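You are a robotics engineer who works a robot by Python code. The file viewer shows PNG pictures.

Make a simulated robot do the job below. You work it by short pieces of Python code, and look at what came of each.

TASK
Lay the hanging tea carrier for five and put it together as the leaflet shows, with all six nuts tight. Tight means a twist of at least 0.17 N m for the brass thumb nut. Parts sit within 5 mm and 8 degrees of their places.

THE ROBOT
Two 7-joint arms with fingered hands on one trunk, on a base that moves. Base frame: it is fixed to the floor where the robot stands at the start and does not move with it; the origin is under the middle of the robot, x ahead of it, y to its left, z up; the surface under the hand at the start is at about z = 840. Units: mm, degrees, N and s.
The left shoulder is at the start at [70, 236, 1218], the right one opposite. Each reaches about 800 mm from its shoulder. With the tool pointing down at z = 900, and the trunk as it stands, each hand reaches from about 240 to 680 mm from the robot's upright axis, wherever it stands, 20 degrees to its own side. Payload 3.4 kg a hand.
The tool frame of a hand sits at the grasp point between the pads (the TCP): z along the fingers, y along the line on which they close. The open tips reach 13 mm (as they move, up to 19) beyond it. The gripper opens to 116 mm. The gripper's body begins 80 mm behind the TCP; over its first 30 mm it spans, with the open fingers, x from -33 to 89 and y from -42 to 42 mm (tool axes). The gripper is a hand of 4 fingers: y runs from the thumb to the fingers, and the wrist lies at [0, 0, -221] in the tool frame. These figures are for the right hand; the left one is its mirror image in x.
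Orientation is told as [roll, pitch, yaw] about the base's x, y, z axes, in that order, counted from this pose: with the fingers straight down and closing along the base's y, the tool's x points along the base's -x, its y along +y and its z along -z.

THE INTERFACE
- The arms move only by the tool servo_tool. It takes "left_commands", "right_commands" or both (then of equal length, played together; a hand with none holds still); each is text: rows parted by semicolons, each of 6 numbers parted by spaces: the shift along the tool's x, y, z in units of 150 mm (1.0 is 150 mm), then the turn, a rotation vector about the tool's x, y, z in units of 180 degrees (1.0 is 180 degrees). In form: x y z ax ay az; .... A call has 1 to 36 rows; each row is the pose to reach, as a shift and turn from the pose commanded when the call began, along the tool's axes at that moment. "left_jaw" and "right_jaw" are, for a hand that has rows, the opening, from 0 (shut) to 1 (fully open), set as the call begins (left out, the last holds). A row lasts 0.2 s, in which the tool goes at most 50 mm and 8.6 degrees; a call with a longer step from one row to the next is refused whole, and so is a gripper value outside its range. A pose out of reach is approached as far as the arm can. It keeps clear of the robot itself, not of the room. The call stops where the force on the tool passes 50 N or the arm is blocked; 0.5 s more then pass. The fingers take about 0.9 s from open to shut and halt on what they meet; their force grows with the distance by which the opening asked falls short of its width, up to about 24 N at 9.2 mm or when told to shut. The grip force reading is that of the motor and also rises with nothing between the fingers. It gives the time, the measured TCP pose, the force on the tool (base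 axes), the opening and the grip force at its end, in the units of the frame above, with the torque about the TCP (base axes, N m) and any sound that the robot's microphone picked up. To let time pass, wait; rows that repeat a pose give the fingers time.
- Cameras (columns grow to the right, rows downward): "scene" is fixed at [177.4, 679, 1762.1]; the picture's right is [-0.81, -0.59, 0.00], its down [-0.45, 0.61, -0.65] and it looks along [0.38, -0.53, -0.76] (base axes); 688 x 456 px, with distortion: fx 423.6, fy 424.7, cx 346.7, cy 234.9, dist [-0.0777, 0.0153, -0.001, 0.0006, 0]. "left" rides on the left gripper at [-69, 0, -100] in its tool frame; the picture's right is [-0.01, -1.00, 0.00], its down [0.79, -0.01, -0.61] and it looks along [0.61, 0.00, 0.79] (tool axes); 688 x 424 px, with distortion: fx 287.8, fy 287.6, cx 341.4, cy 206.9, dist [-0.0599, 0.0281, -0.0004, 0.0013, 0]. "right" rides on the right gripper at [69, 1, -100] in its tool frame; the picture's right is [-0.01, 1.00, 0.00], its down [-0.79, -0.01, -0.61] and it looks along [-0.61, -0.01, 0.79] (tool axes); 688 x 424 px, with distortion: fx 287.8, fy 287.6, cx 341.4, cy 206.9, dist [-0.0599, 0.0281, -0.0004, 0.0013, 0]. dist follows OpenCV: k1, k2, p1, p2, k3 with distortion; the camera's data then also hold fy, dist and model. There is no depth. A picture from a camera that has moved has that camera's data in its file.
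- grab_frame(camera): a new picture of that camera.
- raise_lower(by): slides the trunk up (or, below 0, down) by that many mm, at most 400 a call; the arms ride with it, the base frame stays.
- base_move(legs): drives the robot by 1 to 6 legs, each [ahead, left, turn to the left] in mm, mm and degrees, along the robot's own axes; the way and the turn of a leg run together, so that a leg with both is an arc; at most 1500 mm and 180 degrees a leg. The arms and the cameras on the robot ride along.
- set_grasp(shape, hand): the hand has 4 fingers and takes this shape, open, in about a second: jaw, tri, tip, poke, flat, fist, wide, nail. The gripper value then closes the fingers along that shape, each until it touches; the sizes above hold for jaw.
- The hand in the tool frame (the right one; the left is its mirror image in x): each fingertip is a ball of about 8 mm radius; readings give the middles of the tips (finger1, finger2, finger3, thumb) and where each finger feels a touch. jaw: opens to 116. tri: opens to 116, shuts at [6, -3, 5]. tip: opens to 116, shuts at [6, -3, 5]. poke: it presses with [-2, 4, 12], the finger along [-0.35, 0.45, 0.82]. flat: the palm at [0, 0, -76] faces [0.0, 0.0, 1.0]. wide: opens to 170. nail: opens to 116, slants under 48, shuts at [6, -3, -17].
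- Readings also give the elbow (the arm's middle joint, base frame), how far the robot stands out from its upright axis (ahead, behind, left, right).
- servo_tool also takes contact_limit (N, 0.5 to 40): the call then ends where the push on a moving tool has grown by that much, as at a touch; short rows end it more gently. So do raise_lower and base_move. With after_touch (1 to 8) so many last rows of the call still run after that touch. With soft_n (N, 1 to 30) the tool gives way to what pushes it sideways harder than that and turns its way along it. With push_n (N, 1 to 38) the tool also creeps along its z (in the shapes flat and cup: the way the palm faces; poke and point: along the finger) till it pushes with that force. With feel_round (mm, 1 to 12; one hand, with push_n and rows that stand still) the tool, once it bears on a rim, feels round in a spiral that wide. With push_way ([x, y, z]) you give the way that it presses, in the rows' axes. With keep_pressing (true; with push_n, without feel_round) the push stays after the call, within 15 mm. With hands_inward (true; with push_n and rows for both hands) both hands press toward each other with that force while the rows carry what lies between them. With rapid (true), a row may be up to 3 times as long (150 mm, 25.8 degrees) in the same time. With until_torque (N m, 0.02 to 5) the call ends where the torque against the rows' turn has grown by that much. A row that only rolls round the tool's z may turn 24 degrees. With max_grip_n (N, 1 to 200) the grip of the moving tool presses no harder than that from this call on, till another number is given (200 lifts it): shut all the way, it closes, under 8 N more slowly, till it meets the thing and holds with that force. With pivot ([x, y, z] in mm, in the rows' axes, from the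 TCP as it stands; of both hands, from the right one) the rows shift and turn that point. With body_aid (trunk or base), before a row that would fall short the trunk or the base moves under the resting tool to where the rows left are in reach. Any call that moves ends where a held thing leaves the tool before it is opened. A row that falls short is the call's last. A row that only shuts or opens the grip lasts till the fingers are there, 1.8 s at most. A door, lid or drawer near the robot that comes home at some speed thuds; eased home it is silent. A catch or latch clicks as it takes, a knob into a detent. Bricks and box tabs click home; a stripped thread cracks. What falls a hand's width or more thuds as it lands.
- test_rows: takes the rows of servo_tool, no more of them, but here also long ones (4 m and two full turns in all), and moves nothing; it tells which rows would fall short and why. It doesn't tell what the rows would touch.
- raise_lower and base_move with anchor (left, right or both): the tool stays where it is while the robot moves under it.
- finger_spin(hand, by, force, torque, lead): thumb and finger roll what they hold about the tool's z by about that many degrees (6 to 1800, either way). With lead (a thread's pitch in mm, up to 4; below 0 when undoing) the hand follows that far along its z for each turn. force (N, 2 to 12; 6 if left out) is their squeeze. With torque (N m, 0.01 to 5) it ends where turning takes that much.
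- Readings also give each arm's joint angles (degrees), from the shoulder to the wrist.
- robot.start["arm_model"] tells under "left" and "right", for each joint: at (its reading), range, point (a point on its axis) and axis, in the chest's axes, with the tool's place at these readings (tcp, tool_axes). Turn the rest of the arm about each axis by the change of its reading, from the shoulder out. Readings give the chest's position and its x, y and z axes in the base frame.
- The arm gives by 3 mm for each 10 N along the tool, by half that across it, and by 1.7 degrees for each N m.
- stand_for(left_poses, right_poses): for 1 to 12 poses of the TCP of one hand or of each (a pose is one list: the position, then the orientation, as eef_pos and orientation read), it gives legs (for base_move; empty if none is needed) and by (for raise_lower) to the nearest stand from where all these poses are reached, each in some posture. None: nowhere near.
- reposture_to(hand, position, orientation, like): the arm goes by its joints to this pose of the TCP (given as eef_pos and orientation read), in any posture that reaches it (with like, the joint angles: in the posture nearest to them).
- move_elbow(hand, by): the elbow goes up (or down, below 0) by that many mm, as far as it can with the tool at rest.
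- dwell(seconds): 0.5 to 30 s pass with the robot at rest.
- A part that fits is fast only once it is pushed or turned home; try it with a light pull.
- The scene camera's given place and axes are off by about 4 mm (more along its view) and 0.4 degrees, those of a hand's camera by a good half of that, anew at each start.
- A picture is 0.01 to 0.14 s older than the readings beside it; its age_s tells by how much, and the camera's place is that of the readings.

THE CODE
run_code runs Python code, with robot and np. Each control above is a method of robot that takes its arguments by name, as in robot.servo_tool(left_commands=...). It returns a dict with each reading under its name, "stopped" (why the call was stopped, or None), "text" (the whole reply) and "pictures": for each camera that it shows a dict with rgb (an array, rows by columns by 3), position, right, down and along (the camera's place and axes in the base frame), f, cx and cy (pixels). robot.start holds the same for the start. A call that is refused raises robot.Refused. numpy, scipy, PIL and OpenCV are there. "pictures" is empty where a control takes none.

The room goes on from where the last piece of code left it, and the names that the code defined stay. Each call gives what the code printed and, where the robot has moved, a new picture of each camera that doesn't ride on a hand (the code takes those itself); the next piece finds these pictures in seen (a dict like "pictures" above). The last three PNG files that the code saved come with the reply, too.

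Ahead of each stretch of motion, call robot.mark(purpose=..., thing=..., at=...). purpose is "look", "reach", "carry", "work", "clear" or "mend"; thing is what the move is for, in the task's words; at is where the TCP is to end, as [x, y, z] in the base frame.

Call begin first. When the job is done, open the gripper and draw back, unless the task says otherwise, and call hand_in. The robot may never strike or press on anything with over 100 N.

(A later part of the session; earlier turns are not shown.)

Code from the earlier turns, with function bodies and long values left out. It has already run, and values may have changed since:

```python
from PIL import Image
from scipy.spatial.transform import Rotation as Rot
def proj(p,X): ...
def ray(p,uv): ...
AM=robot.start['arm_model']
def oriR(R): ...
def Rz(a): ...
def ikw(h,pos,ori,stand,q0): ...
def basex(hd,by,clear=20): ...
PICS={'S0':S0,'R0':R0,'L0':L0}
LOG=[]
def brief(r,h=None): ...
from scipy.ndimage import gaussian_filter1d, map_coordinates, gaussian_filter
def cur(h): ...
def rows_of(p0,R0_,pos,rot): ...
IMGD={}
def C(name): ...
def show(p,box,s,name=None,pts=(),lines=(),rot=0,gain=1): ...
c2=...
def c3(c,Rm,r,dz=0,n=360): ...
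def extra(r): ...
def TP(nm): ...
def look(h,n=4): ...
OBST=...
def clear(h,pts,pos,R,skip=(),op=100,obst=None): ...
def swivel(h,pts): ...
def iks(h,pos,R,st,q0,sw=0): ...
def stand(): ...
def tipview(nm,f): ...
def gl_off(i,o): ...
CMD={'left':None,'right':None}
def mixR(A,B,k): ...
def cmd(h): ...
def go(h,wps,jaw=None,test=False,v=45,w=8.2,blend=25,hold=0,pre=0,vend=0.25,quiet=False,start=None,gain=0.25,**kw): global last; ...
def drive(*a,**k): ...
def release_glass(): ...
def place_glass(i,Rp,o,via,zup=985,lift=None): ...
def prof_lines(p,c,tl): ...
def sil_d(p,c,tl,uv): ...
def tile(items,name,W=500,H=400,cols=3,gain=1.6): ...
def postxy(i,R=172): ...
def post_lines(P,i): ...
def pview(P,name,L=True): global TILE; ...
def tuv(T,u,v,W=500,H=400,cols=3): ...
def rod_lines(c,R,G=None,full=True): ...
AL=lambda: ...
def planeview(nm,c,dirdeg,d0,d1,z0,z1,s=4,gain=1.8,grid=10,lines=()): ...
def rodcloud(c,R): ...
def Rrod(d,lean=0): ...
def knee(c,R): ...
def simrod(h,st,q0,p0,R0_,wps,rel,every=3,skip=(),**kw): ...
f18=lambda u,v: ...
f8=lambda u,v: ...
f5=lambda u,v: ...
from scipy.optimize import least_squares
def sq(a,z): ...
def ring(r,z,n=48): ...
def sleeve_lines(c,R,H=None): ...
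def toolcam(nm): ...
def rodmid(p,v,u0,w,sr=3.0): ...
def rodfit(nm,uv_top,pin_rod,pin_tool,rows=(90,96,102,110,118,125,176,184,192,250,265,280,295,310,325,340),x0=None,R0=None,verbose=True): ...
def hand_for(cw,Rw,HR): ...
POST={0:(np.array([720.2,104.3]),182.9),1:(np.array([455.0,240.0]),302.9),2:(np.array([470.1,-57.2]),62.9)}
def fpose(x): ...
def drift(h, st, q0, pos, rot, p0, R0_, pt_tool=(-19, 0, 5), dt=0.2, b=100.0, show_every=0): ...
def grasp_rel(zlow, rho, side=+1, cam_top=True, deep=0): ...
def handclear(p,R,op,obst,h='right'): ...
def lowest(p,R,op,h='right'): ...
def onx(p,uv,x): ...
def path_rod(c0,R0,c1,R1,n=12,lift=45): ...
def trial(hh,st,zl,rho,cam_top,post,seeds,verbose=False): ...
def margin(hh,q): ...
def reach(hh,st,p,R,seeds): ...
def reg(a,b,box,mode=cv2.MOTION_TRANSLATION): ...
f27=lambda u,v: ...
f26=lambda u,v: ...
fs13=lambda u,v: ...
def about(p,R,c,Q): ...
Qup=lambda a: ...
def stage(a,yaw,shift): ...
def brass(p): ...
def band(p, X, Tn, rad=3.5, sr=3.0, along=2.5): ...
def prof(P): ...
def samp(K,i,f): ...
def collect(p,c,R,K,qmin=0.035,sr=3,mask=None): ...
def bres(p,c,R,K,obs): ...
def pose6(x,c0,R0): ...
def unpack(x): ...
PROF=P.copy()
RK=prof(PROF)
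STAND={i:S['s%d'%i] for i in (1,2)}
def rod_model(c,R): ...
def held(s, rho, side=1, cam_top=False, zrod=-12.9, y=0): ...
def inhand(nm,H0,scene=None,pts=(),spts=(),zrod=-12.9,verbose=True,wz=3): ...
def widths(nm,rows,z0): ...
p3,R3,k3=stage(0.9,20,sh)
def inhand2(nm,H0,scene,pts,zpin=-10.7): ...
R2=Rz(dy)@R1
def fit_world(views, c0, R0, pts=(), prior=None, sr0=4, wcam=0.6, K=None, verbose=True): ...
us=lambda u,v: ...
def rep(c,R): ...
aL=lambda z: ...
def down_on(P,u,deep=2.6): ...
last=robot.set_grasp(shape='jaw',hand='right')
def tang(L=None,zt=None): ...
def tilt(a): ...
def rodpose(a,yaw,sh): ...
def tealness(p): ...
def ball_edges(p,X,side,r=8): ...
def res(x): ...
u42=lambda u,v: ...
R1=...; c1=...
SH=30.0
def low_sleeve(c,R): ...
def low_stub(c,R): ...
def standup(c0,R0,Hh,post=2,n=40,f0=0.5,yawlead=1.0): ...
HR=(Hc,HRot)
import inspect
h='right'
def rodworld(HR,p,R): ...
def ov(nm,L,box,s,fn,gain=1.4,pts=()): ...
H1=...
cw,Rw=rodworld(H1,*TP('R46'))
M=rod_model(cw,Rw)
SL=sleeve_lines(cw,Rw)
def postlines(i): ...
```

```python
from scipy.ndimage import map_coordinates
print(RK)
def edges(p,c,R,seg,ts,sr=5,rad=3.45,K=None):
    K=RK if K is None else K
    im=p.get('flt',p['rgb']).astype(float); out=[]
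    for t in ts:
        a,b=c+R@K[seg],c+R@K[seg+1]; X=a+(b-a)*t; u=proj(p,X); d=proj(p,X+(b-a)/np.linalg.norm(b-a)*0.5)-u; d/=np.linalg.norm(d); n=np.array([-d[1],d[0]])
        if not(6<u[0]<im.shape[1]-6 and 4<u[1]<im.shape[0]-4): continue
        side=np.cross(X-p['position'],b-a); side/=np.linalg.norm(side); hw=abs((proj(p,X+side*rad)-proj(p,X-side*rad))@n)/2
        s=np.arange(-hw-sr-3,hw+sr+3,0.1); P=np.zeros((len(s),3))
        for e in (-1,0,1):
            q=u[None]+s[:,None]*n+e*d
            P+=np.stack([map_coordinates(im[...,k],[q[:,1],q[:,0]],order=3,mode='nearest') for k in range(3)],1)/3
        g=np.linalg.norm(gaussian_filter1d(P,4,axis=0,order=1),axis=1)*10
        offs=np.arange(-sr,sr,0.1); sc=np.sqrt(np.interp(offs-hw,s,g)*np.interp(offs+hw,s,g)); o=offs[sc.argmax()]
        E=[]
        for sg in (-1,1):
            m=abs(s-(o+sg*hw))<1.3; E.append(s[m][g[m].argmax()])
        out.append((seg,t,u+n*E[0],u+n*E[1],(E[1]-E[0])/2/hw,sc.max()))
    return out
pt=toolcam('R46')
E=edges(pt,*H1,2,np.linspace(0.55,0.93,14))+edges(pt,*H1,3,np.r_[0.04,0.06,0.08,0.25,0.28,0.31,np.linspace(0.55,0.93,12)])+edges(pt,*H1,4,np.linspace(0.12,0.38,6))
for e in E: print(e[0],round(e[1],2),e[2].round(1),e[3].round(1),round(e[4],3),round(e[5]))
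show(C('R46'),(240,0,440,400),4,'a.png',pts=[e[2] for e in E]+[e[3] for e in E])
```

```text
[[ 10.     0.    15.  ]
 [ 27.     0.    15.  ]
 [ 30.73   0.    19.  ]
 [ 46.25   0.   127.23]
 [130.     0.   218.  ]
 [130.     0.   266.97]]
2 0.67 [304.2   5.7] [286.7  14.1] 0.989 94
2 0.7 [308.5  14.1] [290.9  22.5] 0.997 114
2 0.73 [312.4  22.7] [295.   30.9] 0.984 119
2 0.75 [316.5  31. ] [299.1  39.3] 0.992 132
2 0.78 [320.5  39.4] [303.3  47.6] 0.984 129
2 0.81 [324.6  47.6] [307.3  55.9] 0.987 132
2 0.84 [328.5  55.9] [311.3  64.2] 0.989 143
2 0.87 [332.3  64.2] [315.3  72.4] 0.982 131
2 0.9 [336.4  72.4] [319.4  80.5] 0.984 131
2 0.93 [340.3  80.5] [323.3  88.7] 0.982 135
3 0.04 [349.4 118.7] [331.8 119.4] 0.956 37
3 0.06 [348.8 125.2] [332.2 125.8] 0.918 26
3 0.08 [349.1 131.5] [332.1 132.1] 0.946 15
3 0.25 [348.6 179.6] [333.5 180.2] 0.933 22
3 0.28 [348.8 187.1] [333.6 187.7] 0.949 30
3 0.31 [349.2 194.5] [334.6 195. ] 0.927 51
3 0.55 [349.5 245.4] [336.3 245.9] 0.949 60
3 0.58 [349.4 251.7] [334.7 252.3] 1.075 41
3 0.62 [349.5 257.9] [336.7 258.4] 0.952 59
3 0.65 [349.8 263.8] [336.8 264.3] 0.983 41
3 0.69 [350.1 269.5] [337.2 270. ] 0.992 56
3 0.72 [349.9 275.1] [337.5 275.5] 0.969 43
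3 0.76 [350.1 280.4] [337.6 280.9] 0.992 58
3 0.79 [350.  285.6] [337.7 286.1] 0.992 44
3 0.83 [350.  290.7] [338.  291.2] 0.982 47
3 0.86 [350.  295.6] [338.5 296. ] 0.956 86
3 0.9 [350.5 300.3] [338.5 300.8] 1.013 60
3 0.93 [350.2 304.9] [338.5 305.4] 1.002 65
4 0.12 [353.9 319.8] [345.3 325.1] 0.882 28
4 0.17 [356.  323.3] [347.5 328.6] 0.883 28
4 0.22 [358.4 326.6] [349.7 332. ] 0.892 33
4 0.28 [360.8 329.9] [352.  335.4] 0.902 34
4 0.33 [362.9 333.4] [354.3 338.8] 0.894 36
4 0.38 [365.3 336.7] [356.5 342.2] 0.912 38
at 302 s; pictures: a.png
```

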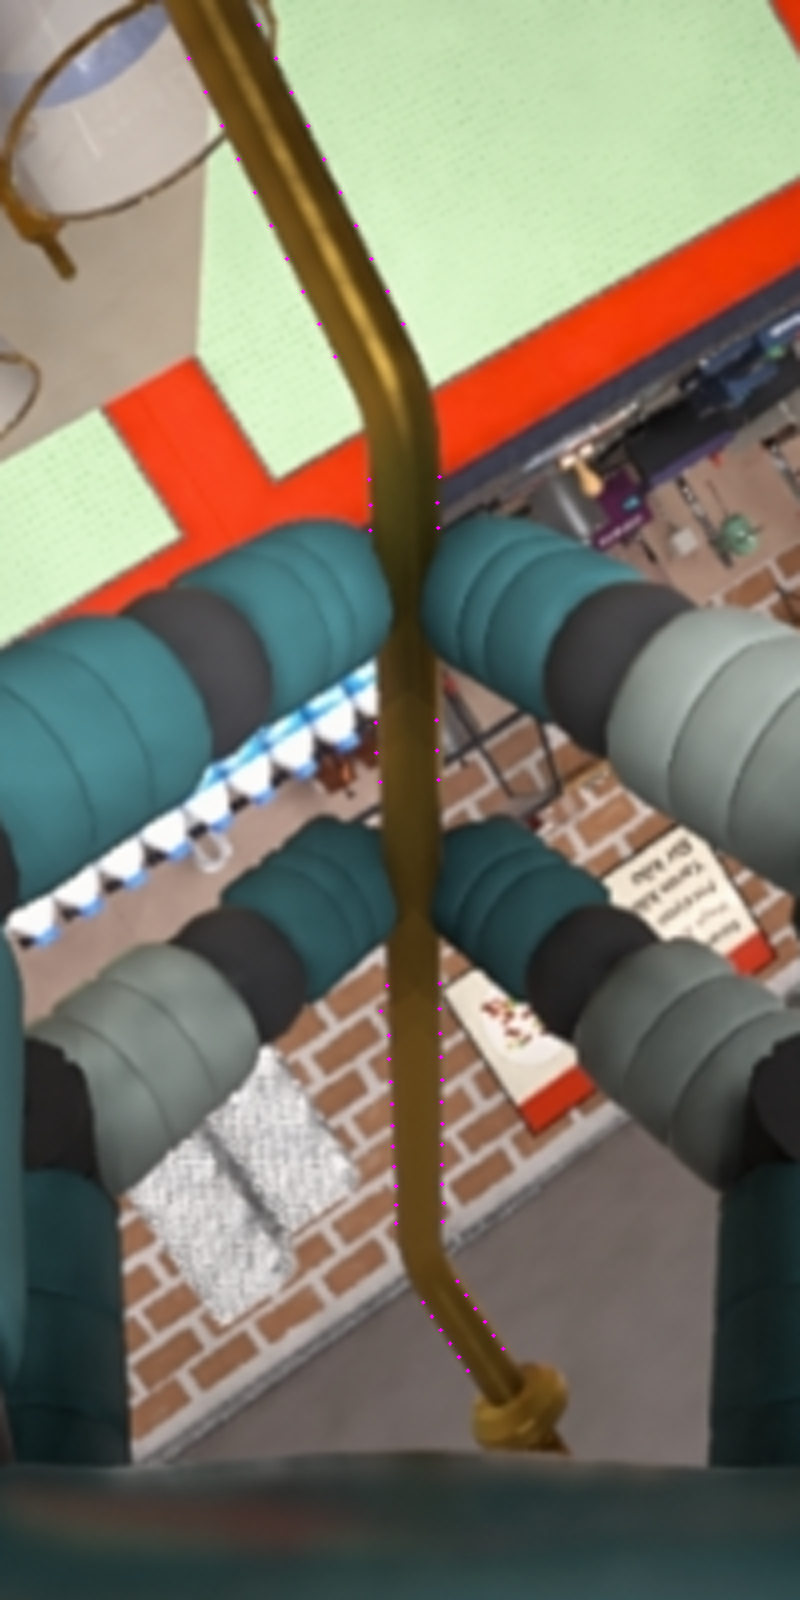

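```python
def postlines(i):
    (x,y),d=POST[i]; c=np.array([x,y,0.]); Q=Rz(d)
    A=c+sq(4.5,875.5)@Q.T; B=c+sq(4.5,847)@Q.T
    return [A,B,c+ring(3,891.2),c+ring(3,875.5)]+[np.array([A[k],B[k]]) for k in range(4)]
a=show(C('S21'),(402,220,424,252),24,None,gain=1.3)
p=C('S21'); b=show(p,(402,220,424,252),24,None,gain=1.3,lines=[proj(p,l) for l in postlines(2)])
p=C('S22'); c_=show(p,(402,220,424,252),24,None,gain=1.3,lines=[proj(p,l) for l in postlines(2)])
Image.fromarray(np.hstack([a,b,c_])).save('a.png')
print([k for k in PICS if k[0]=='S'], IMGD)
```

```text
['S0', 'S1', 'S2', 'S4', 'S5', 'S6', 'S7', 'S8', 'S9', 'S10', 'S11', 'S12', 'S13', 'S14', 'S15', 'S16', 'S17', 'S18', 'S19', 'S20', 'S21', 'S22'] {'L0': array([-0.1 , -0.03, -0.  ,  0.02,  0.01, -0.02]), 'L1': array([ 0.16,  0.33,  0.25, -0.03,  0.04,  0.11]), 'L2': array([ 0.85,  0.11,  0.1 , -0.02, -0.05,  0.07]), 'R0': array([ 0.45, -0.43,  0.44,  0.11,  0.09, -0.  ]), 'R1': array([-0.07,  0.48, -0.74, -0.03,  0.06, -0.02]), 'L3': array([-0.41, -0.97,  0.51,  0.02,  0.14, -0.07]), 'L4': array([-0.82, -0.29,  0.38, -0.03,  0.04, -0.05]), 'L5': array([-0.67, -0.12,  0.58,  0.04, -0.05, -0.02]), 'L6': array([ 0.39,  0.66, -1.14,  0.06, -0.04,  0.09]), 'L8': array([-0.28,  0.21, -0.37, -0.04, -0.01, -0.01]), 'L10': array([-0.27,  0.28,  0.62, -0.07,  0.1 , -0.06]), 'L18': array([ 0.54, -0.1 ,  0.61, -0.  ,  0.06,  0.01]), 'L19': array([ 0.13,  0.1 , -0.1 , -0.01,  0.02,  0.  ]), 'L23': array([ 1.  , -0.01, -0.54,  0.05, -0.05, -0.02]), 'L24': array([ 0.03, -0.35,  0.83,  0.04, -0.02, -0.02]), 'L28': array([ 0.3 ,  0.22, -0.06, -0.01,  0.01, -0.01]), 'L29': array([-0.62, -0.55, -0.12, -0.03, -0.03,  0.01]), 'L30': array([ 0.2 ,  0.25,  0.12, -0.01,  0.02,  0.01]), 'L31': array([-0.07, -0.21, -0.35, -0.04, -0.03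, -0.04]), 'R6': array([ 0.13,  0.07,  0.11,  0.06, -0.02,  0.03]), 'R8': array([ 0.29,  0.18,  0.04,  0.01, -0.02, -0.  ]), 'R13': array([-0.22,  0.  ,  0.03,  0.01, -0.05, -0.02]), 'R14': array([-0.8 , -0.14,  0.56, -0.05, -0.05,  0.04]), 'R15': array([ 0.05, -0.13, -0.6 , -0.07,  0.03, -0.  ]), 'L35': array([-0.2 ,  0.37, -0.46, -0.03, -0.03,  0.06]), 'L36': array([-0.43, -1.04, -0.28, -0.06, -0.07,  0.06]), 'L41': array([-0.03,  0.  , -0.32, -0.01,  0.  ,  0.02]), 'L42': array([-0.39, -0.54, -0.17,  0.06,  0.  , -0.03]), 'L47': array([ 0.67,  0.46, -0.15, -0.04, -0.01, -0.02]), 'L51': array([-0.04,  0.54, -0.15, -0.03,  0.02, -0.04]), 'L57': array([-0.11, -0.41, -0.51,  0.09,  0.01, -0.  ]), 'L59': array([1.18, 0.69, 0.59, 0.12, 0.01, 0.03])}
at 302 s; pictures: a.png
```

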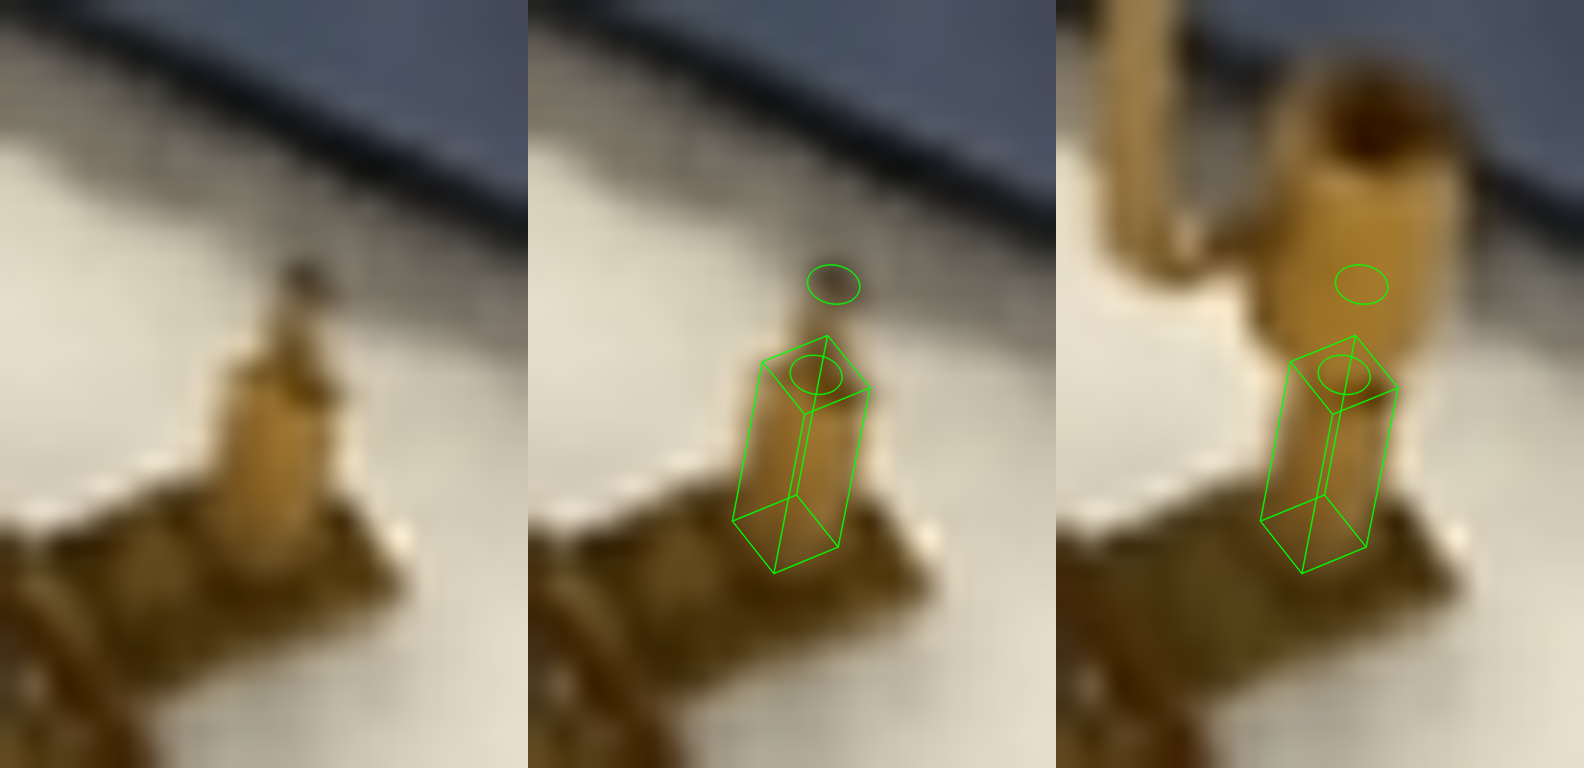

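```python
PTS={'top':(0,0,SH),'bot':(0,0,0),'mid':(0,0,SH/2),'tip':(130,0,PROF[6]),'col':(130,0,PROF[5])}
def linedist(p,c,R,seg,uv,K=None):
    # signed distance (px) of pixel uv from the projected segment's line
    K=RK if K is None else K; a,b=c+R@K[seg],c+R@K[seg+1]; d=ray(p,np.asarray(uv)); d=d/np.linalg.norm(d)
    n=np.cross(a-p['position'],b-p['position']); n/=np.linalg.norm(n); return (n@d)*p['f']
def fit2(c0,R0,obs,pts,prior=None,camsig={},verbose=True):
    # world fit. obs: (name,seg,uv,sigma); pts: (name,key or xyz,uv,sigma)
    names=sorted({o[0] for o in obs}|{o[0] for o in pts}); cams={k:C(k) for k in names}; cen=c0+R0@[70,0,150]
    def pose(x): Q=Rot.from_rotvec(x[3:6]).as_matrix(); return cen+x[:3]+Q@(c0-cen),Q@R0
    def res(x):
        c,R=pose(x); cm={}
        for i,k in enumerate(names): q=dict(cams[k]); q['position']=q['position']+x[6+3*i:9+3*i]; cm[k]=q
        r=[linedist(cm[k],c,R,s,uv)/sg for k,s,uv,sg in obs]
        for k,w,uv,sg in pts: r+=list((proj(cm[k],c+R@np.array(PTS.get(w,w) if isinstance(w,str) else w,float))-uv)/sg)
        for i,k in enumerate(names): r+=list(x[6+3*i:9+3*i]/camsig.get(k,0.5))
        return np.r_[r,prior(c,R) if prior else [],x[:3]/50,x[3:6]/0.5]
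    x=np.zeros(6+3*len(names)); r=least_squares(res,x,loss='soft_l1',x_scale=np.r_[1,1,1,.01,.01,.01,np.ones(3*len(names))]); c,R=pose(r.x)
    cov=np.linalg.inv(r.jac.T@r.jac)[:6,:6]; arm=c-cen; J=np.c_[np.eye(3),-np.array([[0,-arm[2],arm[1]],[arm[2],0,-arm[0]],[-arm[1],arm[0],0]])]
    if verbose: print('rms',np.sqrt(np.mean(r.fun**2)).round(2),'bot',c.round(1),'+-',np.sqrt(np.diag(J@cov@J.T)).round(1),'z_rod',np.degrees(R[:2,2]).round(1),'dir',round(np.degrees(np.arctan2(R[1,0],R[0,0]))%360,1),'+-',np.degrees(np.sqrt(np.diag(cov)[3:])).round(1),'cam',r.x[6:].round(1))
    fit2.r=r
    return c,R
print(ray(C('R46'),np.array([300,200.])))
obs=[('R46',e[0],(e[2]+e[3])/2,0.5) for e in E if e[5]>20 and e[4]<1.05]
cw,Rw=rodworld(H1,*TP('R46'))
Es=edges(C('S22'),cw,Rw,2,np.linspace(0.15,0.65,8),sr=1.5)+edges(C('S22'),cw,Rw,4,[0.25,0.8],sr=1.5)
for e in Es: print(e[0],round(e[1],2),((e[2]+e[3])/2).round(2),round(e[4],2),round(e[5]))
obs+=[('S22',e[0],(e[2]+e[3])/2,0.4) for e in Es if e[0]==2]
pts=[('R46','col',np.array([369.55,351.6]),0.6),('S22','top',np.array([414.62,224.5]),0.2),('S22','tip',np.array([380.9,161.5]),0.6)]
ptp,Rtp=TP('R46')
def prior_grip(c,R,zr=3.8,sg=1.2):
    a,b=Rtp.T@(c+R@RK[3]-ptp),Rtp.T@(c+R@RK[4]-ptp)
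    return [((a+(b-a)*(xx-a[0])/(b[0]-a[0]))[2]-zr)/sg for xx in (-19,19)]
c1,R1=fit2(cw,Rw,obs,pts,prior_grip); print(np.round(prior_grip(c1,R1,0,1),1)); print(fit2.r.fun.round(1))
c2,R2=fit2(cw,Rw,obs,pts,None); print(np.round(prior_grip(c2,R2,0,1),1))
c3,R3=fit2(cw,Rw,[o for o in obs if o[0]=='R46'],pts[:1],prior_grip); print(np.round(prior_grip(c3,R3,0,1),1))
print(last['right_fingertips'],last['right_touch'])
```

```text
[[-0.1   1.    0.01]]
2 0.15 [404.65 226.66] 1.14 37
2 0.22 [404.54 224.61] 1.28 29
2 0.29 [405.09 222.54] 1.01 33
2 0.36 [404.98 220.45] 1.08 58
2 0.44 [404.97 218.33] 1.07 50
2 0.51 [405.11 216.2 ] 0.96 46
2 0.58 [405.11 214.04] 0.95 49
2 0.65 [405.1  211.86] 0.95 55
4 0.25 [379.61 175.91] 0.93 56
4 0.8 [380.85 165.83] 1.14 38
Traceback (most recent call last):
  File "code153", line 33, in <module>
    c1,R1=fit2(cw,Rw,obs,pts,prior_grip); print(np.round(prior_grip(c1,R1,0,1),1)); print(fit2.r.fun.round(1))
          ~~~~^^^^^^^^^^^^^^^^^^^^^^^^^^
  File "code153", line 17, in fit2
    x=np.zeros(6+3*len(names)); r=least_squares(res,x,loss='soft_l1',x_scale=np.r_[1,1,1,.01,.01,.01,np.ones(3*len(names))]); c,R=pose(r.x)
                                  ~~~~~~~~~~~~~^^^^^^^^^^^^^^^^^^^^^^^^^^^^^^^^^^^^^^^^^^^^^^^^^^^^^^^^^^^^^^^^^^^^^^^^^^^^^
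  File "code153", line 13, in res
    r=[linedist(cm[k],c,R,s,uv)/sg for k,s,uv,sg in obs]
       ~~~~~~~~^^^^^^^^^^^^^^^^
  File "code153", line 5, in linedist
    n=np.cross(a-p['position'],b-p['position']); n/=np.linalg.norm(n); return (n@d)*p['f']
                                                                               ~^~
ValueError: matmul: Input operand 1 has a mismatch in its core dimension 0, with gufunc signature (n?,k),(k,m?)->(n?,m?) (size 1 is different from 3)
at 302 s; pictures: none, as the robot has not moved
```

```python
def linedist(p,c,R,seg,uv,K=None):
    K=RK if K is None else K; a,b=c+R@K[seg],c+R@K[seg+1]; d=np.ravel(ray(p,np.asarray(uv))); d=d/np.linalg.norm(d)
    n=np.cross(a-p['position'],b-p['position']); n/=np.linalg.norm(n); return (n@d)*p['f']
c1,R1=fit2(cw,Rw,obs,pts,prior_grip); print(np.round(prior_grip(c1,R1,0,1),1)); print(fit2.r.fun.round(1))
c2,R2=fit2(cw,Rw,obs,pts,None); print(np.round(prior_grip(c2,R2,0,1),1))
c3,R3=fit2(cw,Rw,[o for o in obs if o[0]=='R46'],pts[:1],prior_grip); print(np.round(prior_grip(c3,R3,0,1),1))
print(last['right_fingertips'],last['right_touch'])
```

```text
rms 0.52 bot [466.8 -45.9 898.3] +- [0.8 0.9 0.6] z_rod [ 1.3 -4.4] dir 62.3 +- [0.3 0.4 0.8] cam [ 0.5  0.2  0.  -0.6 -0.1 -0.1]
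[1.8 4.6]
[-0.2 -0.4 -0.2 -0.2 -0.2 -0.1  0.1  0.3  0.2  0.3 -0.8 -0.3  0.9  0.9 -0.   0.2  0.2  0.3 -0.2 -0.1 -0.1  0.1  0.  -0.2 -0.5  0.   0.2  0.4  0.3
 -0.   0.1 -0.1 -0.4 -0.8  0.5  0.2  0.1  0.3  0.2  0.1 -1.   0.5  1.9  0.1  0.3  0.6  1.   0.3  0.1 -1.2 -0.2 -0.1 -1.7  0.6 -0.  -0.  -0.  -0.
 -0.  -0.1]
rms 0.47 bot [466.9 -46.  898.2] +- [0.9 1.  0.6] z_rod [ 1.2 -4.4] dir 62.2 +- [0.3 0.4 0.8] cam [ 0.5  0.1  0.1 -0.5 -0.1 -0.1]
[1.7 4.5]
rms 0.43 bot [466.4 -46.6 898.4] +- [1.4 2.8 0.9] z_rod [ 1.4 -4.3] dir 62.5 +- [0.6 0.5 0.9] cam [-0.   0.1 -0. ]
[1.8 4.5]
[[17.8, 8.6, 4.8], [-19.2, 8.6, 4.0], [-19.0, -8.3, 4.1], [19.6, -9.0, 3.7]] [[17.4, 3.2, 4.2], [-19.2, 4.0, 3.4], [-17.7, -3.1, 2.4], [18.9, -4.1, 3.7]]
at 302 s; pictures: none, as the robot has not moved
```

```python
def inh(c,R,nm): p,Q=TP(nm); return Q.T@(c-p),Q.T@R
HR=inh(c1,R1,'R46')
(px,py),pd=POST[2]
tgt=hand_for([px,py,895.5],Rrod(pd),HR); print(tgt[0],cmd(h)[0],cur(h)[0])
pp,RR=go(h,[tgt],v=6,w=1.8,test=True,start=TP('R46'))
r=go(h,[tgt],v=6,w=1.8,gain=0,start=TP('R46'))
print(tang())
nm=look('right'); ns=look('scene'); print(nm,ns)
def refit(nm,ns,H,top_uv=None,col_uv=None,zr=3.5,verbose=True):
    global ptp,Rtp
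    ptp,Rtp=TP(nm); cw,Rw=rodworld(H,ptp,Rtp); p=C(nm)
    for it in range(2):
        E=edges(p,cw,Rw,2,np.linspace(0.55,0.93,14))+edges(p,cw,Rw,3,np.r_[0.04,0.06,0.08,0.25,0.28,0.31,np.linspace(0.55,0.93,12)])+edges(p,cw,Rw,4,np.linspace(0.12,0.38,6))
        obs=[(nm,e[0],(e[2]+e[3])/2,0.5) for e in E if e[5]>15 and 0.85<e[4]<1.06]; pts=[]
        if ns: obs+=[(ns,e[0],(e[2]+e[3])/2,0.4) for e in edges(C(ns),cw,Rw,2,np.linspace(0.15,0.65,8),sr=1.5) if 0.8<e[4]<1.2]
        if top_uv is not None: pts.append((ns,'top',np.array(top_uv),0.2))
        if col_uv is not None: pts.append((nm,'col',np.array(col_uv),0.6))
        cw,Rw=fit2(cw,Rw,obs,pts,lambda c,R:prior_grip(c,R,zr,1.5),verbose=verbose and it==1)
    print(len(obs),'rod z at pairs',np.round(prior_grip(cw,Rw,0,1),1))
    return cw,Rw
cw,Rw=refit(nm,ns,HR)
M=rod_model(cw,Rw)
a=show(C(ns),(402,214,424,246),24,None,gain=1.3); p=C(ns); b=show(p,(402,214,424,246),24,None,gain=1.3,lines=[proj(p,l) for l in M+postlines(2)])
Image.fromarray(np.hstack([a,b])).save('b.png')
ov(nm,M,(240,0,440,400),3,'a.png',gain=1.1)
```

```text
[ 503.35    3.1  1050.75] [ 504.4     2.89 1054.38] [ 504.8    2.1 1056.5]
5 rows every row is in reach
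right fingertips at the last pose, as now bent (base frame): [[489.0, -8.0, 1040.0], [499.0, 17.0, 1067.0], [513.0, 20.0, 1058.0], [504.0, -5.0, 1031.0]]
t 303.0 stopped None base [117.5, -281.4, 66.6] chest z 1321.8
right [504.0, 2.8, 1050.3] [47.2, -44.1, 66.6] F [0.2, -0.2, -1.5] T [0.04, 0.0, 0.02] w 2.9 g 14.8 q [50.1, 94.8, -84.1, 121.3, -20.3, 22.4, 27.9]
  err [ 0.65 -0.3  -0.45]
[(-7, 0), (-9, 3), (-5, 16), (6, -1)]
R47 S23
rms 0.39 bot [468.2 -57.4 896.1] +- [1.6 2.9 1. ] z_rod [ 0.5 -0. ] dir 62.8 +- [0.7 0.6 0.8] cam [-0.  0. -0. -0. -0.  0.]
39 rod z at pairs [1.8 4.6]
at 303 s; pictures: scene, b.png, a.png
```

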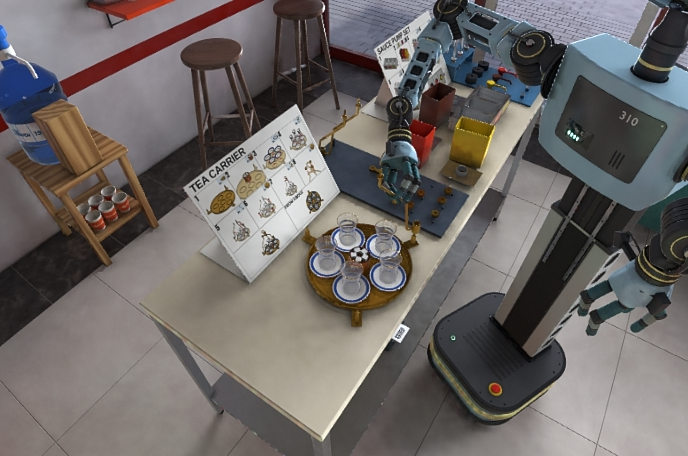

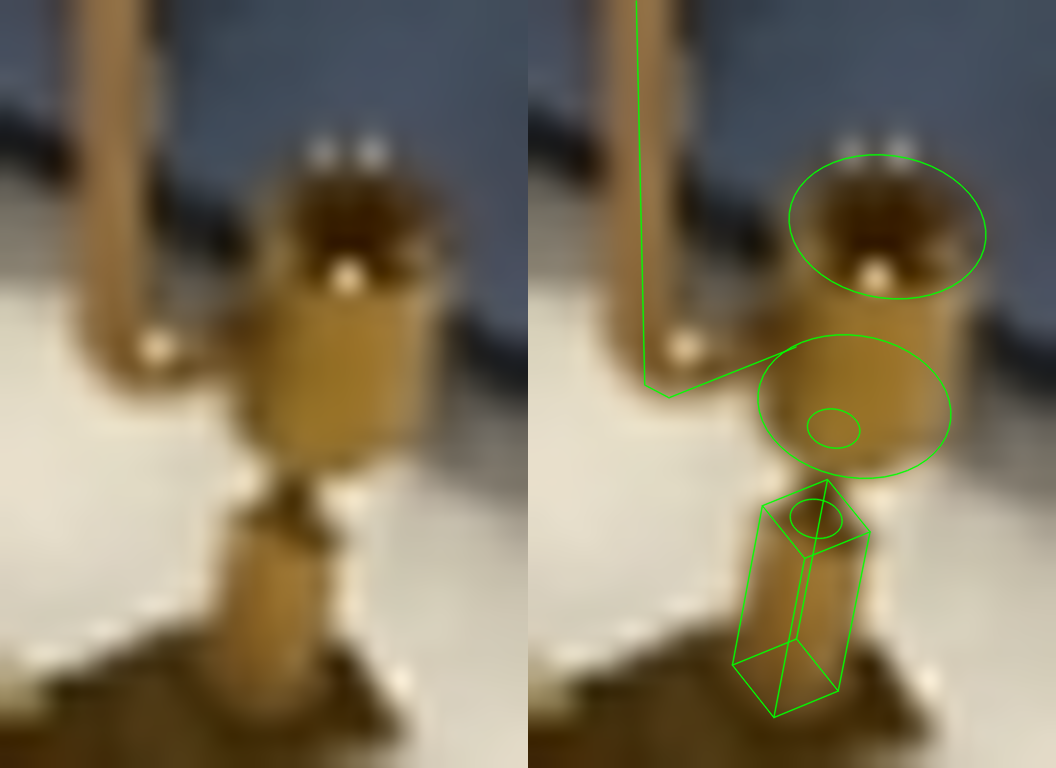

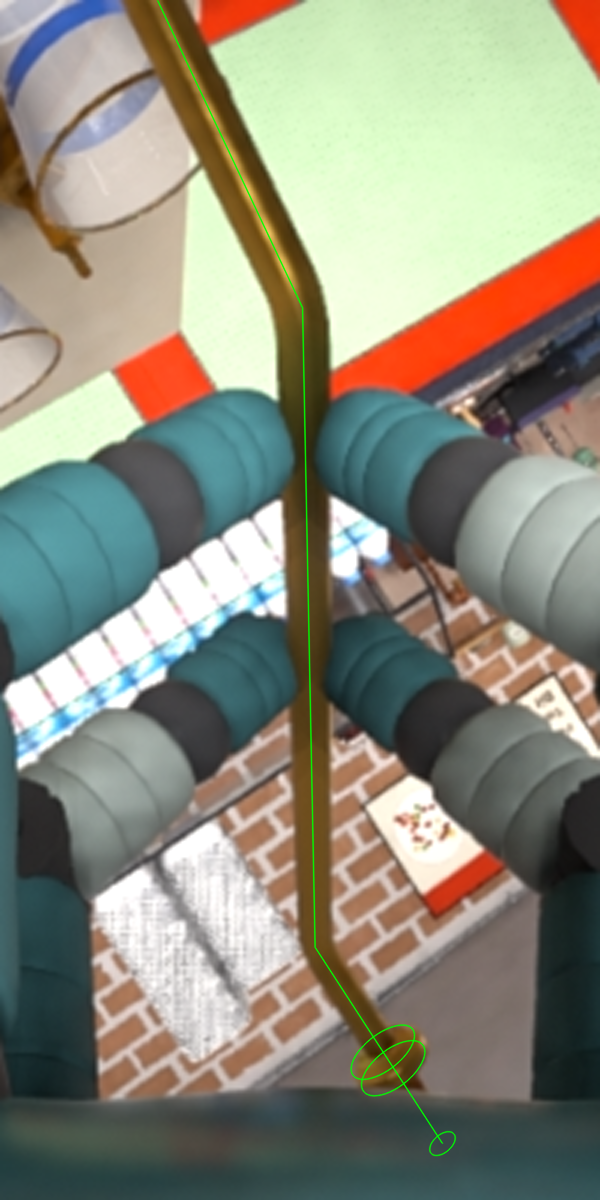

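```python
cw,Rw=refit('R47','S23',HR,top_uv=[415.98,222.8])
HR=inh(cw,Rw,'R47'); print(HR[0])
```

```text
rms 0.47 bot [468.6 -57.7 896.1] +- [0.7 1.  0.6] z_rod [0.4 0. ] dir 62.8 +- [0.3 0.5 0.8] cam [ 0.1  0.1 -0.  -0.1 -0.   0. ]
39 rod z at pairs [1.6 4.4]
[157.22 -40.8   48.38]
at 303 s; pictures: none, as the robot has not moved
```

```python
def rowsgo(h,poses,jaw=None,gain=0.0,start=None,quiet=False,**kw):
    global last
    p0,R0_=cmd(h)
    if start is not None: p0=p0+0.25*(start[0]-p0); R0_=mixR(R0_,start[1],0.25)
    pos=np.array([p for p,R in poses],float); rot=np.array([R for p,R in poses])
    a={h+'_commands':rows_of(p0,R0_,pos,rot)}
    if jaw is not None: a[h+'_jaw']=float(np.clip(jaw/116,0,1))
    last=robot.servo_tool(**a,**kw); LOG.append(last['text']); pm,Rm=cur(h); pc,Rc=pos[-1].copy(),rot[-1]
    if last['stopped'] or any(k in kw for k in ('push_n','soft_n','feel_round')) or np.linalg.norm(pm-pc)>5: pc,Rc=pm,Rm
    err=pm-pc; CMD[h]=(pc+gain*err,mixR(Rc,Rm,gain))
    if not quiet: brief(last,h); extra(last); print('  err',err)
    return last
pc,Rc=cmd(h); pm,Rm=TP('R47')
d=np.array([px-cw[0],py-cw[1],0]); print(d)
zs=[894,892.6,891.5,890.4,889,886,882,879,877.3,876.2,875.2,874.2,873,871]
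poses=[(pc+d*min(1,(k+1)/2)+[0,0,z-cw[2]],Rc) for k,z in enumerate(zs)]
r=rowsgo(h,poses,contact_limit=2.0)
print(tang())
nm=look('right'); ns=look('scene'); print(nm,ns)
cw,Rw=refit(nm,ns,HR)
M=rod_model(cw,Rw)
a=show(C(ns),(402,218,424,250),24,None,gain=1.3); p=C(ns); b=show(p,(402,218,424,250),24,None,gain=1.3,lines=[proj(p,l) for l in M+postlines(2)])
Image.fromarray(np.hstack([a,b])).save('b.png')
```

```text
[1.54 0.49 0.  ]
t 306.5 stopped None base [117.5, -281.4, 66.6] chest z 1321.8
right [504.6, 4.8, 1027.9] [47.2, -44.0, 66.4] F [-0.1, 0.0, -0.9] T [-0.02, 0.0, -0.02] w 2.9 g 15.2 q [48.8, 91.6, -86.1, 117.7, -15.6, 21.9, 20.9]
  err [-0.29  1.21  2.28]
[(-11, 10), (-17, 18), (-29, 7), (1, -5)]
R48 S24
rms 0.36 bot [467.4 -53.6 873.1] +- [1.7 3.2 1.1] z_rod [ 0.8 -0.2] dir 62.1 +- [0.7 0.6 0.9] cam [ 0.2  0.1 -0.  -0.2 -0.1  0. ]
39 rod z at pairs [2.5 5.7]
at 306 s; pictures: scene, b.png
```

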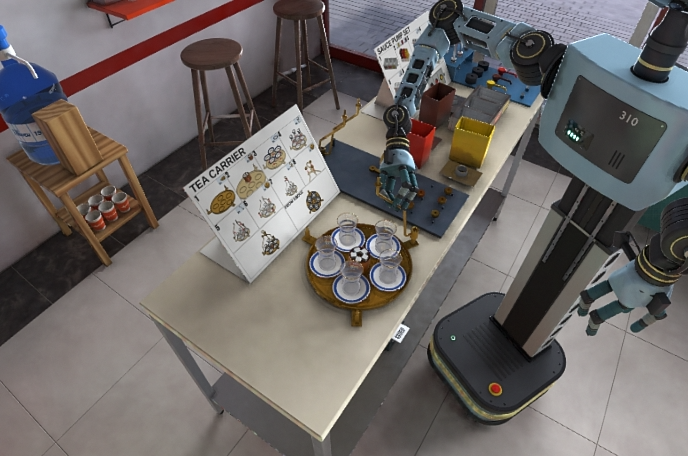

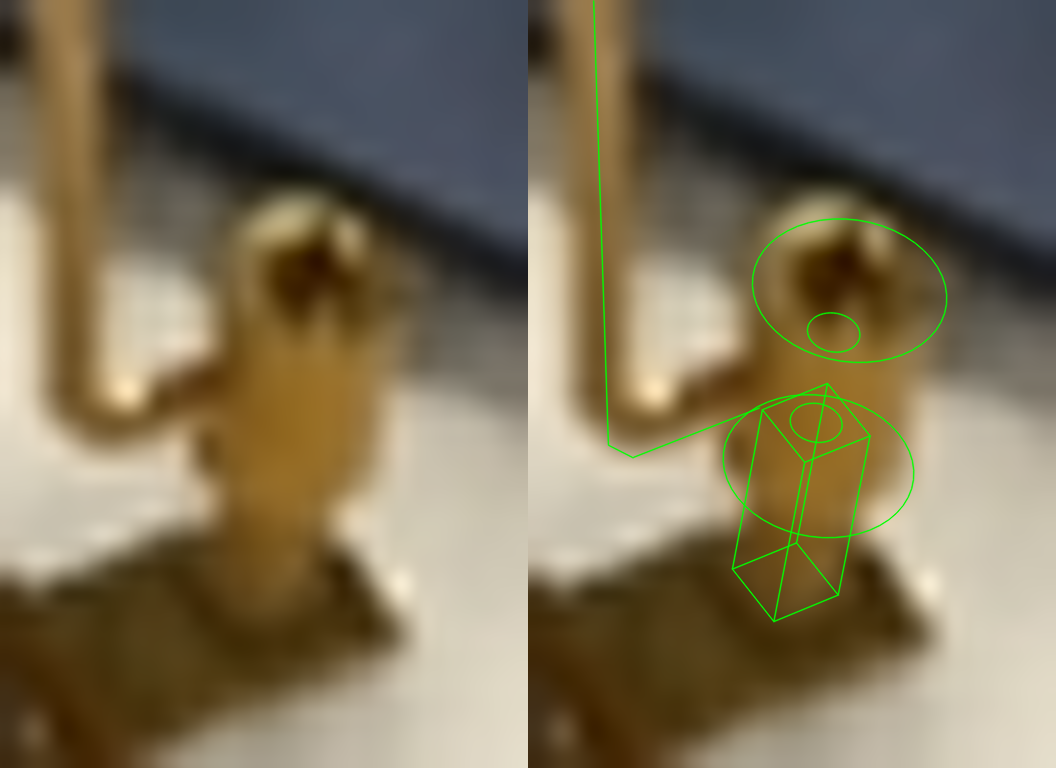

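```python
cw,Rw=refit('R48','S24',HR,top_uv=[414.44,228.85])
pc,Rc=cmd(h); pm,Rm=TP('R48'); print(pc,pm)
d=np.array([px-cw[0],py-cw[1],0]); print(d)
d=np.clip(d,-1,1)*0.6
dz=[1,2,3.2,4.6,6.5,9,12,15,18,20.5,22.5,24,25.2,26.2]
poses=[(pc+d*min(1,(k+1)/2)-[0,0,z],Rc) for k,z in enumerate(dz)]
r=rowsgo(h,poses,contact_limit=2.2)
print(tang())
nm=look('right'); ns=look('scene'); print(nm,ns)
cw,Rw=refit(nm,ns,HR)
M=rod_model(cw,Rw)
a=show(C(ns),(402,218,424,250),24,None,gain=1.3); p=C(ns); b=show(p,(402,218,424,250),24,None,gain=1.3,lines=[proj(p,l) for l in M+postlines(2)])
Image.fromarray(np.hstack([a,b])).save('b.png')
```

```text
rms 0.44 bot [468.4 -55.4 873.7] +- [0.9 1.  0.6] z_rod [0.8 0.2] dir 62.5 +- [0.3 0.6 0.8] cam [ 0.5  0.2 -0.  -0.6 -0.2  0. ]
39 rod z at pairs [1.8 4.6]
[ 504.89    3.59 1025.62] [ 504.07    4.77 1027.83]
[ 1.7  -1.78  0.  ]
t 309.6 stopped stopped in row 13 (right hand): the force on the tool changed by as much as was asked; the commanded pose now lies on the row's line, as far along as the tool got base [117.5, -281.4, 66.6] chest z 1321.8
right [505.4, 2.5, 1005.1] [47.2, -44.0, 66.4] F [-0.7, 0.4, -1.6] T [-0.04, 0.05, -0.01] w 3.2 g 15.0 q [46.8, 89.0, -87.5, 114.7, -9.8, 21.7, 13.0]
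  err [0. 0. 0.]
[(-12, 11), (-24, 18), (-26, 19), (1, -2)]
R49 S25
rms 0.37 bot [467.8 -54.6 849.7] +- [1.8 3.4 1.1] z_rod [ 0.8 -0.8] dir 61.7 +- [0.8 0.6 0.9] cam [ 0.1  0.1 -0.  -0.1 -0.   0. ]
40 rod z at pairs [1.6 5.2]
at 310 s; pictures: scene, b.png
```

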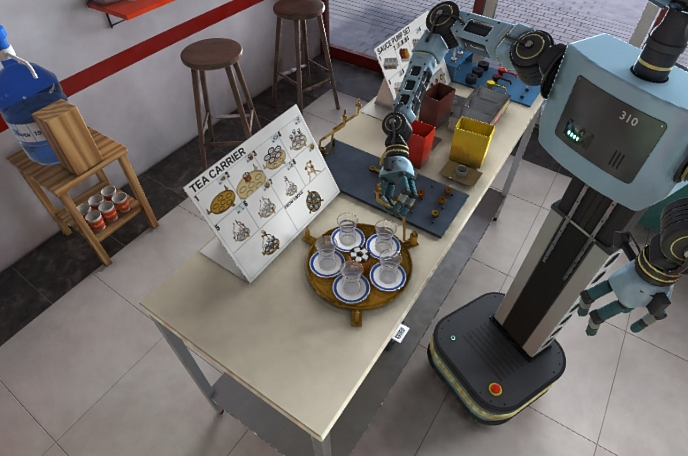

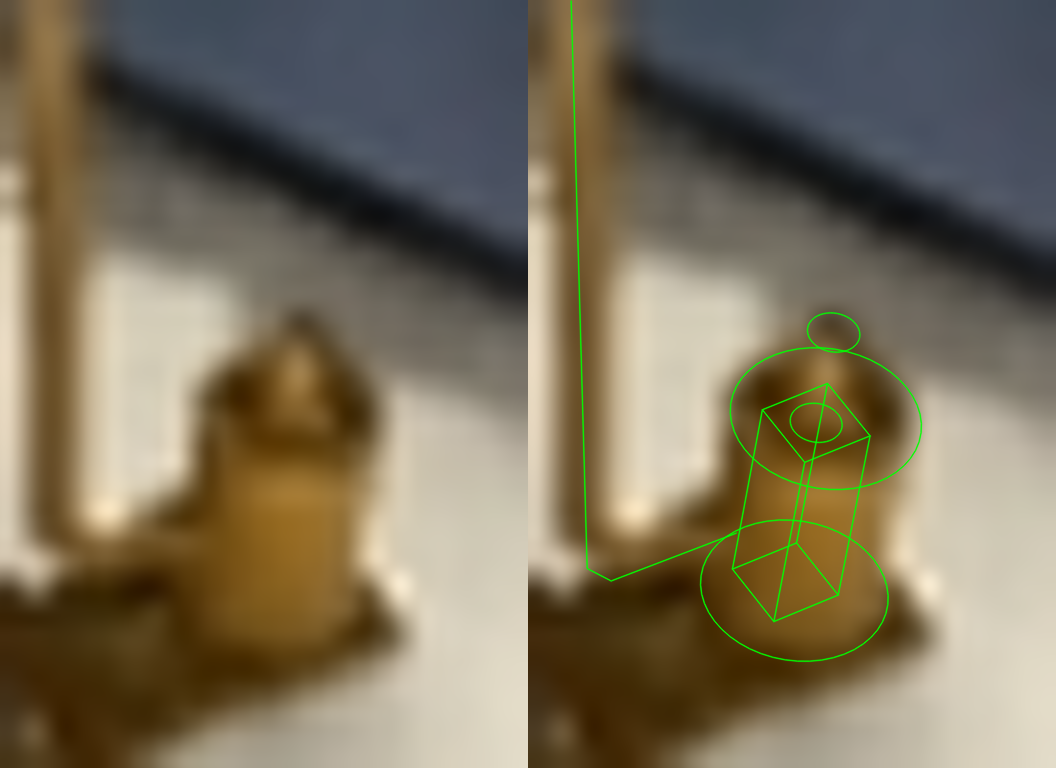

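```python
print({k:np.shape(v) for k,v in OBST.items()})
```

```text
{'leaf1': (1265, 3), 'leaf1s': (1265, 3), 'leaf2': (1290, 3), 'leaf2s': (315, 3), 'red': (656, 3), 'brown': (816, 3), 'yellow': (774, 3), 'rod1': (162, 3), 'rod2': (162, 3), 'hub': (216, 3), 'g1': (216, 3), 'g2': (216, 3), 'g3': (216, 3), 'g4': (216, 3), 'g5': (216, 3), 'pot': (120, 3)}
at 310 s; pictures: none, as the robot has not moved
```

```python
print(AM['right']['range'])
st=stand(); q=np.array(last['right_joint angles']); qq,e,pts=ikw(h,*cur(h),st,q); print(swivel(h,pts),pts.round())
def seated(i,lean=1.7,z=848.5): (x,y),d=POST[i]; return np.array([x,y,z]),Rrod(d,lean)
OBST['P2']=rodcloud(*seated(2))
for nm_,G,rod,post in [('A',held(50,8,-1,True,3.7),2,0),('A2',held(50,8,-1,False,3.7),2,0),('B',held(98,-8,1,True,3.7),1,1),('B0',held(98,0,1,True,3.7),1,1)]:
    pk=hand_for(*STAND[rod],G); pl_=hand_for(*seated(post,0),G)
    O={k:v for k,v in OBST.items() if k!='rod%d'%rod}
    print(nm_,'pick',pk[0].round(),oriR(pk[1]).round(),(pk[0]+pk[1]@[0,0,-221]).round(),handclear(*pk,24,O))
    print('   place',pl_[0].round(),oriR(pl_[1]).round(),(pl_[0]+pl_[1]@[0,0,-221]).round(),handclear(*pl_,20,O))
```

```text
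[[-66.0, 170.0], [-23.0, 147.0], [-147.0, 147.0], [2.0, 144.0], [-164.0, 164.0], [-115.0, 115.0], [-172.0, 172.0]]
22.116717106756646 [[ 301. -285. 1322.]
 [ 363. -311. 1322.]
 [ 438. -343. 1321.]
 [ 623. -398. 1301.]
 [ 638. -323. 1236.]
 [ 612. -158. 1114.]
 [ 586. -118. 1087.]]
A pick [ 828. -213. 1014.] [82. 46.  3.] [ 860. -431. 1036.] [(15, 'leaf2', 'elbow'), (17, 'leaf2s', 'elbow'), (59, 'rod1', 'dist')]
   place [ 641.   97. 1013.] [82. 47.  3.] [ 674. -121. 1034.] [(28, 'g2', 'prox'), (37, 'rod1', 'elbow'), (49, 'g4', 'dist')]
A2 pick [ 828. -213. 1014.] [ -82.  -46. -177.] [ 860. -431. 1036.] [(15, 'leaf2', 'elbow'), (17, 'leaf2s', 'elbow'), (59, 'rod1', 'dist')]
   place [ 641.   97. 1013.] [ -82.  -47. -177.] [ 674. -121. 1034.] [(28, 'g2', 'prox'), (37, 'rod1', 'elbow'), (49, 'g4', 'dist')]
B pick [ 791. -137. 1048.] [-98.  46.   2.] [ 759.   81. 1025.] [(14, 'leaf1', 'elbow'), (20, 'leaf1s', 'elbow'), (58, 'rod2', 'dist')]
   place [ 513.  143. 1047.] [-98.  47. 123.] [ 342.    5. 1027.] [(26, 'P2', 'prox'), (50, 'g3', 'prox'), (65, 'g5', 'prox')]
B0 pick [ 791. -137. 1048.] [-90.  46.   2.] [ 781.   84. 1047.] [(5, 'leaf1', 'elbow'), (11, 'leaf1s', 'elbow'), (58, 'rod2', 'dist')]
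   place [ 513.  143. 1048.] [-90.  47. 123.] [ 328.   23. 1048.] [(28, 'P2', 'prox'), (53, 'g3', 'prox'), (70, 'g5', 'prox')]
at 310 s; pictures: none, as the robot has not moved
```

```python
GB=held(98,-8,1,True,3.7); pkB=hand_for(*STAND[1],GB); plB=hand_for(*seated(1,0),GB)
GB2=held(98,-8,1,False,3.7); pkB2=hand_for(*STAND[1],GB2); plB2=hand_for(*seated(1,0),GB2)
rng=np.random.default_rng(0); rg=np.array(AM[h]['range'])
def bestik(hh,p,R,st,n=6,sws=(10,)):
    best=None; rg=np.array(AM[hh]['range'])
    for k in range(n):
        s=np.array([40,70,-70,90,rng.uniform(-150,150),rng.uniform(-80,80),rng.uniform(-150,150)])
        q,e,pts=ikw(hh,p,R,st,s)
        if e>3: continue
        for sw in sws:
            q,e,pts=iks(hh,p,R,st,q,sw)
            if e<2:
                m=margin(hh,q).min()
                if best is None or m>best[0]: best=(round(m),q.round(),round(swivel(hh,pts)),pts)
    return best
O={k:v for k,v in OBST.items() if k!='rod1'}
for hd in (66,45,25):
  for by in (100,200,300,400):
    for cz in (1322,1430):
        st_=(basex(hd,by),by,hd,cz); a=bestik(h,*pkB,st_,3); b=bestik(h,*plB,st_,3)
        print(np.round(st_),a and a[:3],a and clear(h,a[3],*pkB,op=24,obst=O)[:1],'|',b and b[:3],b and clear(h,b[3],*plB,op=24,obst=O)[:1])
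```

```text
[ 107.  100.   66. 1322.] (0, array([-22.,  41.,  26.,  71., 139., 115.,  60.]), -28) [(22, 'leaf1', 'wrist')] | (4, array([-62.,  62., -35., 129.,  81., 103.,  80.]), 143) [(26, 'P2', 'prox')]
[ 107.  100.   66. 1430.] (13, array([   8.,   49.,  -34.,   27.,    1., -102.,  -90.]), 10) [(22, 'leaf1', 'wrist')] | (2, array([ -62.,   -9.,    9.,  102., -162.,  -56.,  -55.]), 63) [(26, 'P2', 'prox')]
[ 104.  200.   66. 1322.] (7, array([ -46.,   56.,   22.,   67.,   -7., -108., -101.]), 10) [(22, 'leaf1', 'wrist')] | None None
[ 104.  200.   66. 1430.] None None | (3, array([-63., -19.,  29.,  94.,  -1.,  65., 151.]), 36) [(26, 'P2', 'prox')]
[ 100.  300.   66. 1322.] (0, array([ -57.,   65.,   10.,   53., -164.,   91.,   91.]), 42) [(22, 'leaf1', 'wrist')] | None None
[ 100.  300.   66. 1430.] None None | (3, array([ -63.,   44.,  -39.,   79., -103., -112.,  -60.]), 125) [(26, 'P2', 'prox')]
[  96.  400.   66. 1322.] None None | None None
[  96.  400.   66. 1430.] None None | (0, array([-52.,  -9.,  63.,  53., 164., -95.,  -3.]), 9) [(26, 'P2', 'prox')]
[  99.  100.   45. 1322.] (2, array([  21.,   36.,  -11.,   53.,  -51., -113., -123.]), -43) [(22, 'leaf1', 'wrist')] | (14, array([  26.,   69., -111.,  130.,   98.,  101.,   73.]), 10) [(26, 'P2', 'prox')]
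[  99.  100.   45. 1430.] None None | (15, array([  15.,   54., -103.,  103.,   99.,  100.,   85.]), 10) [(26, 'P2', 'prox')]
[  96.  200.   45. 1322.] (3, array([  45.,   66.,  -87.,   56., -161.,  111.,   87.]), 28) [(22, 'leaf1', 'wrist')] | (1, array([ -65.,   76.,  -28.,  128., -100.,  -92.,  -91.]), 103) [(26, 'P2', 'prox')]
[  96.  200.   45. 1430.] None None | (5, array([ -60.,   14.,    3.,  101., -159.,  -54.,  -52.]), 34) [(26, 'P2', 'prox')]
[  92.  300.   45. 1322.] None None | (2, array([-60.,  88., -48., 118.,  83., 113., 102.]), 128) [(26, 'P2', 'prox')]
[  92.  300.   45. 1430.] None None | (0, array([-56.,  -7.,  33.,  92., 164., -64., -14.]), 9) [(26, 'P2', 'prox')]
[  88.  400.   45. 1322.] (3, array([ 15.,  59., -27.,  20., 161.,  75.,  78.]), 3) [(22, 'leaf1', 'wrist')] | None None
[  88.  400.   45. 1430.] None None | (2, array([-64.,  53., -24.,  76.,  62.,  97., 130.]), 94) [(26, 'P2', 'prox')]
[ 110.  100.   25. 1322.] None None | (5, array([  66.,   42., -142.,  125.,  116.,  102.,   75.]), 10) [(26, 'P2', 'prox')]
[ 110.  100.   25. 1430.] None None | (11, array([  49.,   33., -136.,   99.,  -66., -100.,  -93.]), 10) [(26, 'P2', 'prox')]
[ 107.  200.   25. 1322.] (11, array([  58.,   28.,  -92.,   25.,    6., -104., -104.]), 11) [(15, 'P2', 'fore')] | (16, array([ -45.,   65.,  -28.,  128., -107.,  -57.,  -93.]), 10) [(26, 'P2', 'prox')]
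[ 107.  200.   25. 1430.] None None | (42, array([ -23.,   53.,  -50.,  102., -115.,  -63.,  -82.]), 10) [(26, 'P2', 'prox')]
[ 103.  300.   25. 1322.] (21, array([  54.,   37.,  -83.,   24.,   -1.,  -94., -104.]), 10) [(0, 'P2', 'fore')] | (6, array([  55.,   91., -141.,  124., -103.,  -83.,  -79.]), 79) [(26, 'P2', 'prox')]
[ 103.  300.   25. 1430.] None None | (13, array([-53.,  27.,   2.,  97.,  10.,  51., 143.]), 10) [(26, 'P2', 'prox')]
[  99.  400.   25. 1322.] None None | (6, array([  55.,  102., -141.,  112.,   67.,   86.,  120.]), 84) [(26, 'P2', 'prox')]
[  99.  400.   25. 1430.] None None | (9, array([-53.,  23.,  19.,  86.,  -4.,  63., 163.]), 10) [(26, 'P2', 'prox')]
at 310 s; pictures: none, as the robot has not moved
```

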